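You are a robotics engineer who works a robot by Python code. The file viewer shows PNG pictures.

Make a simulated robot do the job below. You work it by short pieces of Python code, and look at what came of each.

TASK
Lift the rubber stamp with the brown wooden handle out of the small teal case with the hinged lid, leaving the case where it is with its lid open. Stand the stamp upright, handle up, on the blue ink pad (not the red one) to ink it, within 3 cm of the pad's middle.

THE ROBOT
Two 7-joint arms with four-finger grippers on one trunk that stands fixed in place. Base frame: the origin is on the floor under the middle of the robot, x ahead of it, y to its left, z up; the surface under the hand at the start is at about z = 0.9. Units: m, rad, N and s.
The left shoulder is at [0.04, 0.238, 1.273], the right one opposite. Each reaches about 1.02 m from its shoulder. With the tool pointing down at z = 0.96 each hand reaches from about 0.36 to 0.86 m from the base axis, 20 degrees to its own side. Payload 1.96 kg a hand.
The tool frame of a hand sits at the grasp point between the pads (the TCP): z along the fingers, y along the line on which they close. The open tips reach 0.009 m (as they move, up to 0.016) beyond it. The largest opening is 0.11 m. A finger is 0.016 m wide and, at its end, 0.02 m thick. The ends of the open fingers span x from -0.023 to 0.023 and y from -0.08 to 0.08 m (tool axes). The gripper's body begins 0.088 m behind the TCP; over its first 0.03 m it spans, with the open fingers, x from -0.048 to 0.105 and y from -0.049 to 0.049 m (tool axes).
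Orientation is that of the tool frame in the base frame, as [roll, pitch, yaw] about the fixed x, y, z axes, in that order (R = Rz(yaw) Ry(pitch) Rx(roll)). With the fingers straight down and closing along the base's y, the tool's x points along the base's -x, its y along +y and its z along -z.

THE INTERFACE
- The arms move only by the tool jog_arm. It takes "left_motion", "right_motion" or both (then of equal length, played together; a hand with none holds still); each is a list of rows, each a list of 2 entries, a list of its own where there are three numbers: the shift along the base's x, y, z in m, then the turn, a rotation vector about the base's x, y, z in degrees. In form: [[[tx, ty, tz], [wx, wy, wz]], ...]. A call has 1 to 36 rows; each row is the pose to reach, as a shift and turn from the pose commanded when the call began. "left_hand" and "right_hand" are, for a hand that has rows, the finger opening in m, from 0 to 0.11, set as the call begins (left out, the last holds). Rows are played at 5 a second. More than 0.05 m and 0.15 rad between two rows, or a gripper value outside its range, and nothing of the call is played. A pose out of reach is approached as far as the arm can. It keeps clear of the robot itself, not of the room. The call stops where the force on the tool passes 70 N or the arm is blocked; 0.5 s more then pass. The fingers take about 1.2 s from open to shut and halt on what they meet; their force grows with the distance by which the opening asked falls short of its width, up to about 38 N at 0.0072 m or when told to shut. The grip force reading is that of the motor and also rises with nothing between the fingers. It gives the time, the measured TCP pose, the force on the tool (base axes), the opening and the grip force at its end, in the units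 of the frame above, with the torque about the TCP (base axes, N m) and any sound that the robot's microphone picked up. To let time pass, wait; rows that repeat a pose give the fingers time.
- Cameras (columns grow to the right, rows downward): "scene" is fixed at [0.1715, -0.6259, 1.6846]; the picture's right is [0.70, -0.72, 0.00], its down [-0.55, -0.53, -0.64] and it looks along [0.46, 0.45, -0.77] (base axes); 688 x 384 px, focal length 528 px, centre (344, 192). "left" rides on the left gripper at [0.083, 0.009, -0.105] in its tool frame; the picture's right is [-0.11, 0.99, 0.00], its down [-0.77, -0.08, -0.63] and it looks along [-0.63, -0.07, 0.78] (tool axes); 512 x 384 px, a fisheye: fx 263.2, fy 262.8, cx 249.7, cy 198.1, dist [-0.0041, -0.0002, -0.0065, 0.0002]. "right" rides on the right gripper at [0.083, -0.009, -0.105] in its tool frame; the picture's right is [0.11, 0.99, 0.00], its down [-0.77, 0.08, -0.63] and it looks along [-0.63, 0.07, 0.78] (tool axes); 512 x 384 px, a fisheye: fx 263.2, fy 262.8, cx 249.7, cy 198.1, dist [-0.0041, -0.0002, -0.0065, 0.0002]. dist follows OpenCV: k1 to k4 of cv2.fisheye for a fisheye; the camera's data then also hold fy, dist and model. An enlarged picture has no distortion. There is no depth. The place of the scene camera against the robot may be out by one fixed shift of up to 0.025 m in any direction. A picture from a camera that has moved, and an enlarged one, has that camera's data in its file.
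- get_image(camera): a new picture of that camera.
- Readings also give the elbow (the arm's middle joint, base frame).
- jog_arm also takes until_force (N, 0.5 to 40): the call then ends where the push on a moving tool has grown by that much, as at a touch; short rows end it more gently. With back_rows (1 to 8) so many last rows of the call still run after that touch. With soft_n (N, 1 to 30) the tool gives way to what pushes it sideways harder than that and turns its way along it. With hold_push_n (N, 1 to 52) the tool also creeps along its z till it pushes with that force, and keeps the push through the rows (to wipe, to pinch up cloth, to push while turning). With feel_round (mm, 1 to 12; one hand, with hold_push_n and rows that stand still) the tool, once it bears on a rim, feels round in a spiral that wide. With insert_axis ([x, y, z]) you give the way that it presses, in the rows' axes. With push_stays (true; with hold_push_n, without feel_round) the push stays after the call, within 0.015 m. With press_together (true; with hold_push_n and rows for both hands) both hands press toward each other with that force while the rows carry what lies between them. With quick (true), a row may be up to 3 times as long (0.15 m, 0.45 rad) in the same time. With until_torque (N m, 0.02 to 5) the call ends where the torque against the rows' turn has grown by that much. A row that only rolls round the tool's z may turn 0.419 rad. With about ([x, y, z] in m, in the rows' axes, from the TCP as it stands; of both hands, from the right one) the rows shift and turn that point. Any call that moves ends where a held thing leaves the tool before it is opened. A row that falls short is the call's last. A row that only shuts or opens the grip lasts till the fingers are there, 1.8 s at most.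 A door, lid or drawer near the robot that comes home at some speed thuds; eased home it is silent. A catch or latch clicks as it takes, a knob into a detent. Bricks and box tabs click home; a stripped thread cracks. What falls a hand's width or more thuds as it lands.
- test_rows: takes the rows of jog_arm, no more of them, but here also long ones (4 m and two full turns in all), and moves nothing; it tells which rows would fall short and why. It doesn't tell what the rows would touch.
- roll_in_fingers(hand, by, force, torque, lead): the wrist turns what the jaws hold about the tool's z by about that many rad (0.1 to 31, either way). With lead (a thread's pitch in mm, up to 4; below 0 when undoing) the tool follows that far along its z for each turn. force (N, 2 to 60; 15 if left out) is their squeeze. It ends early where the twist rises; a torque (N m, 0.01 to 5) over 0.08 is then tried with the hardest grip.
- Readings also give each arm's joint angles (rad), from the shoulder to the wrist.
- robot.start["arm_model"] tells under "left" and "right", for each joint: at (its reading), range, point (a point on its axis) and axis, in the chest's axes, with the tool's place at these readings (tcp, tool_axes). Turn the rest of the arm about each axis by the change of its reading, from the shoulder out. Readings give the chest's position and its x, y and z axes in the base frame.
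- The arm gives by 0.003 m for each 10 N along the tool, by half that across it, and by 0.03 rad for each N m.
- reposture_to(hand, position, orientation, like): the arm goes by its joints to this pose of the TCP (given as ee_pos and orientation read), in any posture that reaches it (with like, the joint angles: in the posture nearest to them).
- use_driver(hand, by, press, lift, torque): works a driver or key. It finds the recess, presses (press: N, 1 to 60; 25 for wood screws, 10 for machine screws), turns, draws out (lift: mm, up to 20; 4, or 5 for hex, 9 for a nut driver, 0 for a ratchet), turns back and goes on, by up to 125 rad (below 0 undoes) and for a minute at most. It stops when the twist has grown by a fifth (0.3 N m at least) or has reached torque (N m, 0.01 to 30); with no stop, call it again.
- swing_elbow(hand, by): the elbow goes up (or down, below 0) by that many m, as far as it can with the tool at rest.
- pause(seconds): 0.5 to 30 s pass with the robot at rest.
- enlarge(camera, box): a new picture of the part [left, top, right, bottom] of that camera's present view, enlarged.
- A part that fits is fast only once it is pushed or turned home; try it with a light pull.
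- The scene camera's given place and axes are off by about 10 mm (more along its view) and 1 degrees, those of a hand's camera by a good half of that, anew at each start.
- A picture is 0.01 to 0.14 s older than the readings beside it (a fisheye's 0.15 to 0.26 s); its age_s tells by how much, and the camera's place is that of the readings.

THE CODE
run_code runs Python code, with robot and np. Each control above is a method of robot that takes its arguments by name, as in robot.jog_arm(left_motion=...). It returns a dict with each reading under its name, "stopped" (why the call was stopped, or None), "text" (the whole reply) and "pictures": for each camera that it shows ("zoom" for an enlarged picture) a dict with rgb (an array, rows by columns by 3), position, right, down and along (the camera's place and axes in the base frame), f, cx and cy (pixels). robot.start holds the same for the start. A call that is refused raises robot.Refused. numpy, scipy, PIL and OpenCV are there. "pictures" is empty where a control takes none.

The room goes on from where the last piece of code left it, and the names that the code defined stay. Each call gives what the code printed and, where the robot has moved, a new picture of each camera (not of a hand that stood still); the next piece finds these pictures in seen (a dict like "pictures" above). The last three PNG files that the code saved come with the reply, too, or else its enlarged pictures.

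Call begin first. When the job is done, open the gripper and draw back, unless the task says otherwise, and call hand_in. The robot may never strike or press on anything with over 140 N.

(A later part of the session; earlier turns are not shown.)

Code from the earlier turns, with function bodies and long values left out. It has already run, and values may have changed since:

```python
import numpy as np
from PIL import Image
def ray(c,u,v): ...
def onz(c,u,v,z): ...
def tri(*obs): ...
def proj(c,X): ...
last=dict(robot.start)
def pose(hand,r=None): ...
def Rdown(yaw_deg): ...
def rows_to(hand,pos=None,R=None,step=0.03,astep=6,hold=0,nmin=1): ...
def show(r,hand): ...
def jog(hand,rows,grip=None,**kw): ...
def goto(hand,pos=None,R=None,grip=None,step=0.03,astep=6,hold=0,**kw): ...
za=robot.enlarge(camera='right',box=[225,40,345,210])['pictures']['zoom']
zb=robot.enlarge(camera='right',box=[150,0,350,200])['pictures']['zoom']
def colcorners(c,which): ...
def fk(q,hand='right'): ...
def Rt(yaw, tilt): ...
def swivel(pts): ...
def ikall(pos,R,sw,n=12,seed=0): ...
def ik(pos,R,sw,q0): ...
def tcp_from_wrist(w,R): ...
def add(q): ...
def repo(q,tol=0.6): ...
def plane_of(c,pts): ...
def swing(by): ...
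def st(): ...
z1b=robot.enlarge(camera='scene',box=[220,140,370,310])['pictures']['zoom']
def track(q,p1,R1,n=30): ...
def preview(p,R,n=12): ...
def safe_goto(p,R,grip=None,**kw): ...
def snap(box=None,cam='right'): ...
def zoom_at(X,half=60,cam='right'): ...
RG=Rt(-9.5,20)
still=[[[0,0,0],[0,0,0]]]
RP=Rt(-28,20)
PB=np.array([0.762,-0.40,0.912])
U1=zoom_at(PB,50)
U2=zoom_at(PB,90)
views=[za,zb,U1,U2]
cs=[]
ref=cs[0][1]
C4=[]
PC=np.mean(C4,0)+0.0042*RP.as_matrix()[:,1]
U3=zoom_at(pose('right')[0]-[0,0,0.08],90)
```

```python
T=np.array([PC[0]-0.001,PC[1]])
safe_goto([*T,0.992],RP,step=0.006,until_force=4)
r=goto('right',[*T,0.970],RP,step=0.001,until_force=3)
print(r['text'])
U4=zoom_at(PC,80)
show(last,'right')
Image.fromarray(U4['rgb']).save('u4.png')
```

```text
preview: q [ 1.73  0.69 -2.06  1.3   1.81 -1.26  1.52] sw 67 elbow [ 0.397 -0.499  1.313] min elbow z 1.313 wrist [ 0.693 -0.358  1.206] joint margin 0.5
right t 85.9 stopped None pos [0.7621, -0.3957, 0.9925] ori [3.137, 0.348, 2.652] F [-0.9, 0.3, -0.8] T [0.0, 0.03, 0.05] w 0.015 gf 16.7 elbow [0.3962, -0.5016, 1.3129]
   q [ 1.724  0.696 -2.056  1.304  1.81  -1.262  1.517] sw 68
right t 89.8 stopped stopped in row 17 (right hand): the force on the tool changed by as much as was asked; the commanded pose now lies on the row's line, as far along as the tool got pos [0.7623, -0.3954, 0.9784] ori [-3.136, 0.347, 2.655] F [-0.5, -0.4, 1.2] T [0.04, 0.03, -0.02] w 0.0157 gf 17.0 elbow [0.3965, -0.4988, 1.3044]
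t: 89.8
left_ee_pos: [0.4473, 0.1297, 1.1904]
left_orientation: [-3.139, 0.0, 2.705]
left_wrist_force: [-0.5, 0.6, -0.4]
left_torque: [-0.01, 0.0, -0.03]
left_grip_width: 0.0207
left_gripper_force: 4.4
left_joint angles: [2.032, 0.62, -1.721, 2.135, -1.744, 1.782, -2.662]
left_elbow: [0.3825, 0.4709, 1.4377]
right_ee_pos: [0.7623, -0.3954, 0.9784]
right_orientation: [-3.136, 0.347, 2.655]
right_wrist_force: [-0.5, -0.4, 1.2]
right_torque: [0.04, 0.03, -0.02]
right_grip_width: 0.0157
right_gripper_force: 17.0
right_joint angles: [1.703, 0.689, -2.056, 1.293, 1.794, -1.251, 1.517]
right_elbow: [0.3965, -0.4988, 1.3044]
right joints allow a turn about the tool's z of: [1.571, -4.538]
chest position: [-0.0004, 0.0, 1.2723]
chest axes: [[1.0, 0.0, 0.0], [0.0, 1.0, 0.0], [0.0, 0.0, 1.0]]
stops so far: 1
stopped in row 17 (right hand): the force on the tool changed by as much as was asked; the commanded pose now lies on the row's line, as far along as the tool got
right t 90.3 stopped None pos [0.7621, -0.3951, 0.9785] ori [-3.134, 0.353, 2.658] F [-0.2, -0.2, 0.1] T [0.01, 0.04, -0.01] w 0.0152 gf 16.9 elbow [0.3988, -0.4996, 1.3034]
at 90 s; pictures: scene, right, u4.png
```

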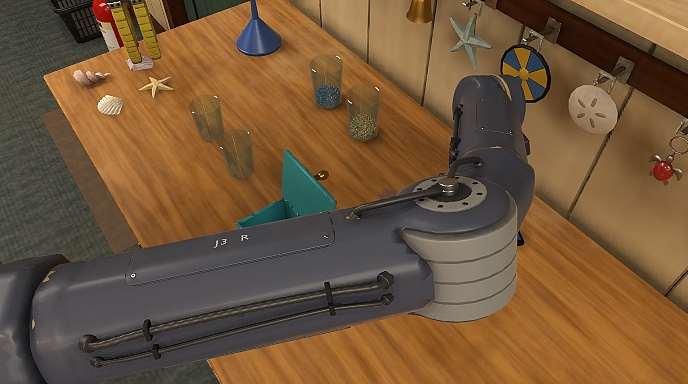

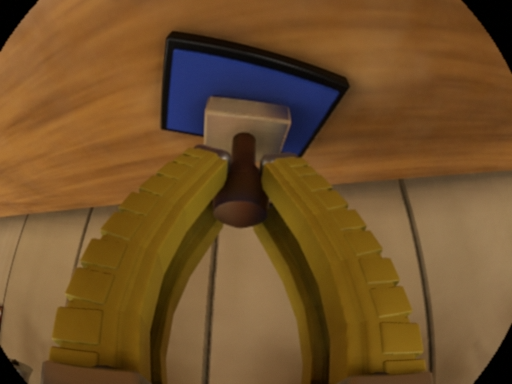

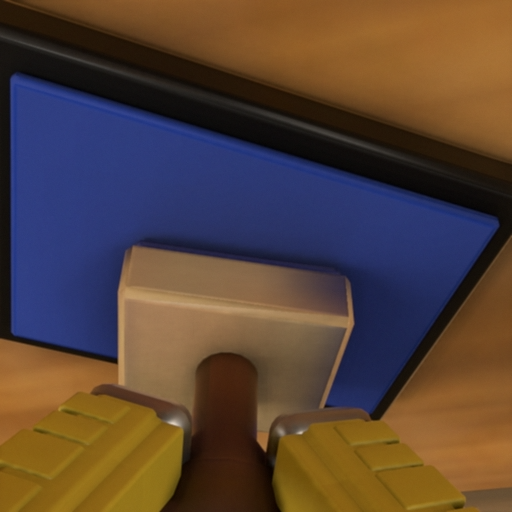

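```python
r=jog('right',still*5,grip=0.022)
r=jog('right',still*5,grip=0.036)
r=jog('right',still*5,grip=0.075)
U5=zoom_at(PC+[0,0,0.03],90)
Image.fromarray(U5['rgb']).save('u5.png')
```

```text
right t 91.8 stopped None pos [0.7621, -0.3951, 0.9785] ori [-3.134, 0.353, 2.658] F [0.2, -0.3, -0.4] T [-0.02, 0.04, -0.01] w 0.0228 gf 4.1 elbow [0.3988, -0.4996, 1.3034]
right t 93.2 stopped None pos [0.7621, -0.3952, 0.9785] ori [-3.134, 0.353, 2.658] F [1.0, 0.9, 0.1] T [0.01, 0.01, 0.01] w 0.0369 gf 3.4 elbow [0.3988, -0.4996, 1.3034]
right t 94.8 stopped None pos [0.7621, -0.3952, 0.9785] ori [-3.134, 0.353, 2.658] F [0.8, 0.3, 0.3] T [0.02, -0.01, -0.03] w 0.0749 gf 1.9 elbow [0.3988, -0.4996, 1.3034]
at 95 s; pictures: scene, right, u5.png
```

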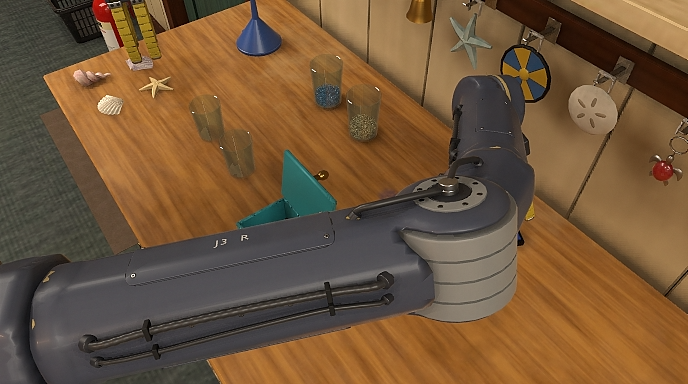

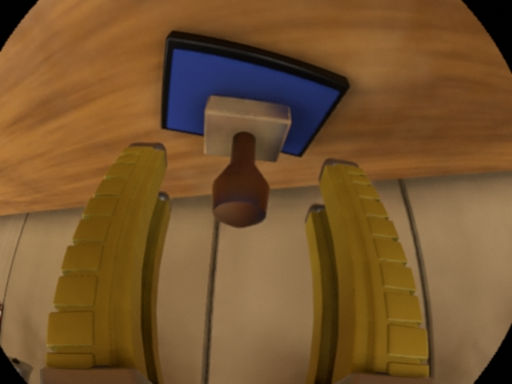

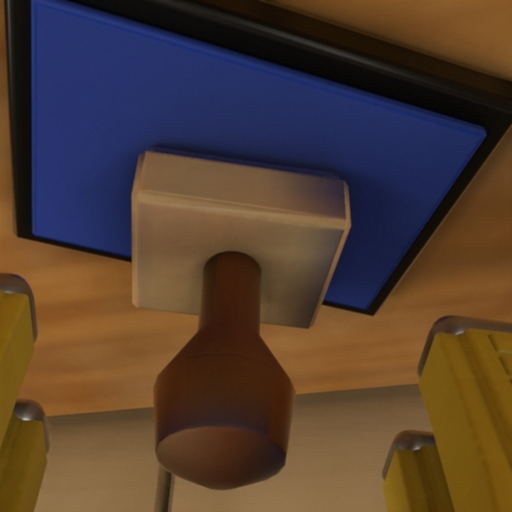

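```python
P,_=pose('right')
safe_goto(P-0.06*RP.as_matrix()[:,2],RP,step=0.012)
safe_goto([0.64,-0.42,1.06],RP,step=0.02,grip=0.10)
F1=zoom_at(PC+[0,0,0.03],65)
safe_goto([0.48,-0.58,1.12],Rt(-20,10),step=0.025) if preview([0.48,-0.58,1.12],Rt(-20,10))[1]>0.1 else safe_goto([0.52,-0.50,1.10],RP,step=0.025)
robot.pause(seconds=2)
F2=robot.enlarge(camera='scene',box=[440,160,550,270])['pictures']['zoom']
F3=robot.enlarge(camera='scene',box=[220,140,370,310])['pictures']['zoom']
Image.fromarray(F1['rgb']).save('f1.png');Image.fromarray(F2['rgb']).save('f2.png');Image.fromarray(np.vstack([z1b['rgb'],F3['rgb']])).save('f3.png')
```

```text
preview: q [ 1.81  0.73 -2.06  1.41  1.85 -1.34  1.59] sw 69 elbow [ 0.384 -0.51   1.341] min elbow z 1.308 wrist [ 0.675 -0.349  1.249] joint margin 0.5
right t 96.9 stopped None pos [0.7443, -0.3867, 1.0358] ori [-3.137, 0.349, 2.657] F [-0.1, 0.0, 0.4] T [-0.01, 0.01, 0.04] w 0.0749 gf 2.0 elbow [0.385, -0.5102, 1.3389]
   q [ 1.805  0.728 -2.054  1.407  1.845 -1.351  1.59 ] sw 69
preview: q [ 1.95  0.96 -2.11  1.78  1.79 -1.43  1.75] sw 72 elbow [ 0.304 -0.585  1.358] min elbow z 1.341 wrist [ 0.571 -0.383  1.274] joint margin 0.45
right t 98.6 stopped None pos [0.6393, -0.4199, 1.0591] ori [3.137, 0.354, 2.645] F [0.1, -0.3, -0.5] T [0.03, 0.02, 0.03] w 0.1002 gf 0.7 elbow [0.3002, -0.5862, 1.3611]
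   q [ 1.953  0.962 -2.122  1.789  1.785 -1.421  1.759] sw 72
preview: q [ 2.24  1.44 -2.12  1.88  2.15 -1.86  1.35] sw 92 elbow [ 0.116 -0.674  1.311] min elbow z 1.311 wrist [ 0.443 -0.566  1.344] joint margin 0.43
preview: q [ 2.24  1.44 -2.12  1.88  2.15 -1.86  1.35] sw 92 elbow [ 0.116 -0.674  1.311] min elbow z 1.311 wrist [ 0.443 -0.566  1.344] joint margin 0.43
right t 101.5 stopped None pos [0.4805, -0.5783, 1.1216] ori [3.139, 0.174, 2.79] F [-0.8, 0.2, -0.6] T [-0.03, 0.01, 0.05] w 0.1002 gf 1.0 elbow [0.117, -0.6749, 1.3078]
   q [ 2.201  1.445 -2.075  1.878  2.152 -1.866  1.36 ] sw 92
at 103 s; pictures: scene, right, f1.png, f2.png, f3.png
```

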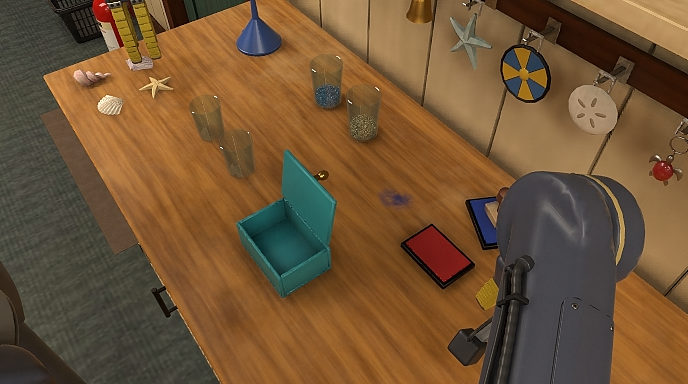

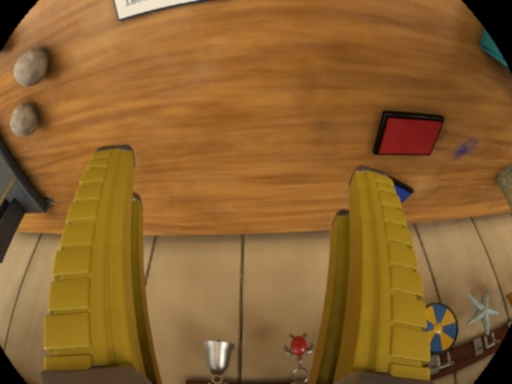

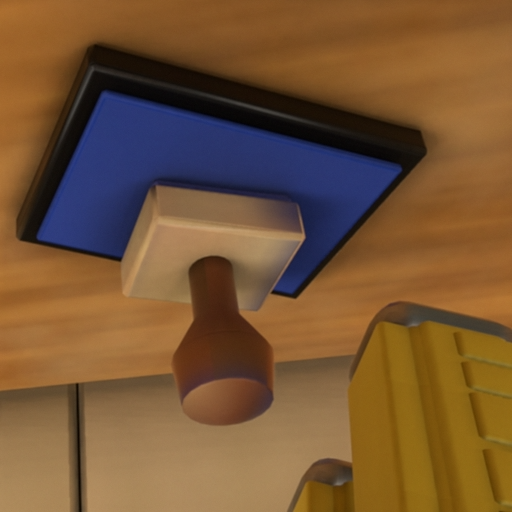

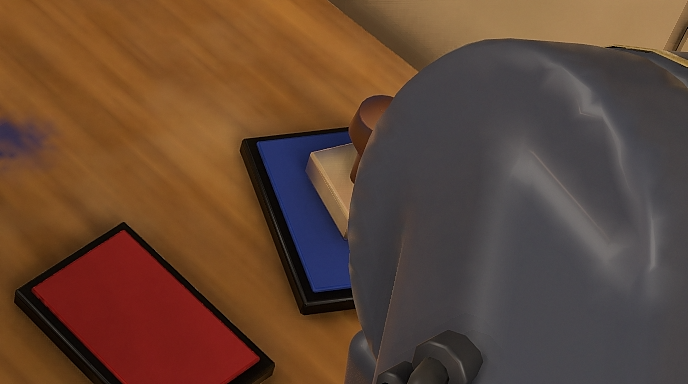

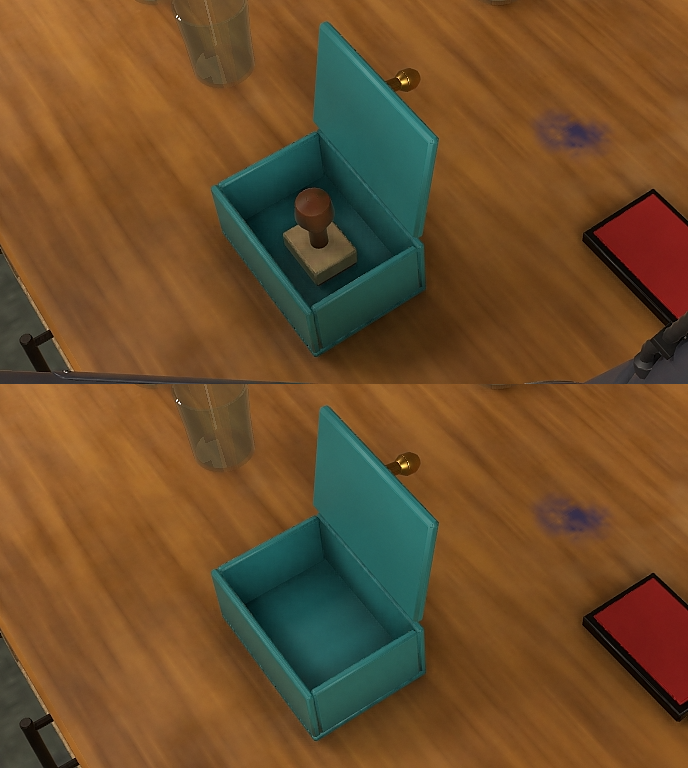

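```python
cap,e=tri((U5,221,457),(F1,227,401));print('cap',cap,e)
neck,e=tri((U5,232,272),(F1,211,270));print('neck',neck,e)
pad=np.mean([onz(F1,*p,0.9126) for p in [(105,92),(401,167),(293,294),(38,239)]],0);print('pad',pad)
print('offset mm',1000*np.linalg.norm(neck[:2]-pad[:2]),'lean deg',np.degrees(np.arctan2(np.linalg.norm((cap-neck)[:2]),(cap-neck)[2])))
```

```text
cap [ 0.7607 -0.3996  0.9889] [0.0005495686070618685, 0.0005495686070619712]
neck [ 0.7608 -0.4     0.9388] [0.000202310789594378, 0.0002023107895943776]
pad [ 0.7591 -0.3976  0.9126]
offset mm 2.8942708515210787 lean deg 0.47480765384774953
at 103 s; pictures: none, as the robot has not moved
```

Request:
hand_in()

```text
Handed in.
```

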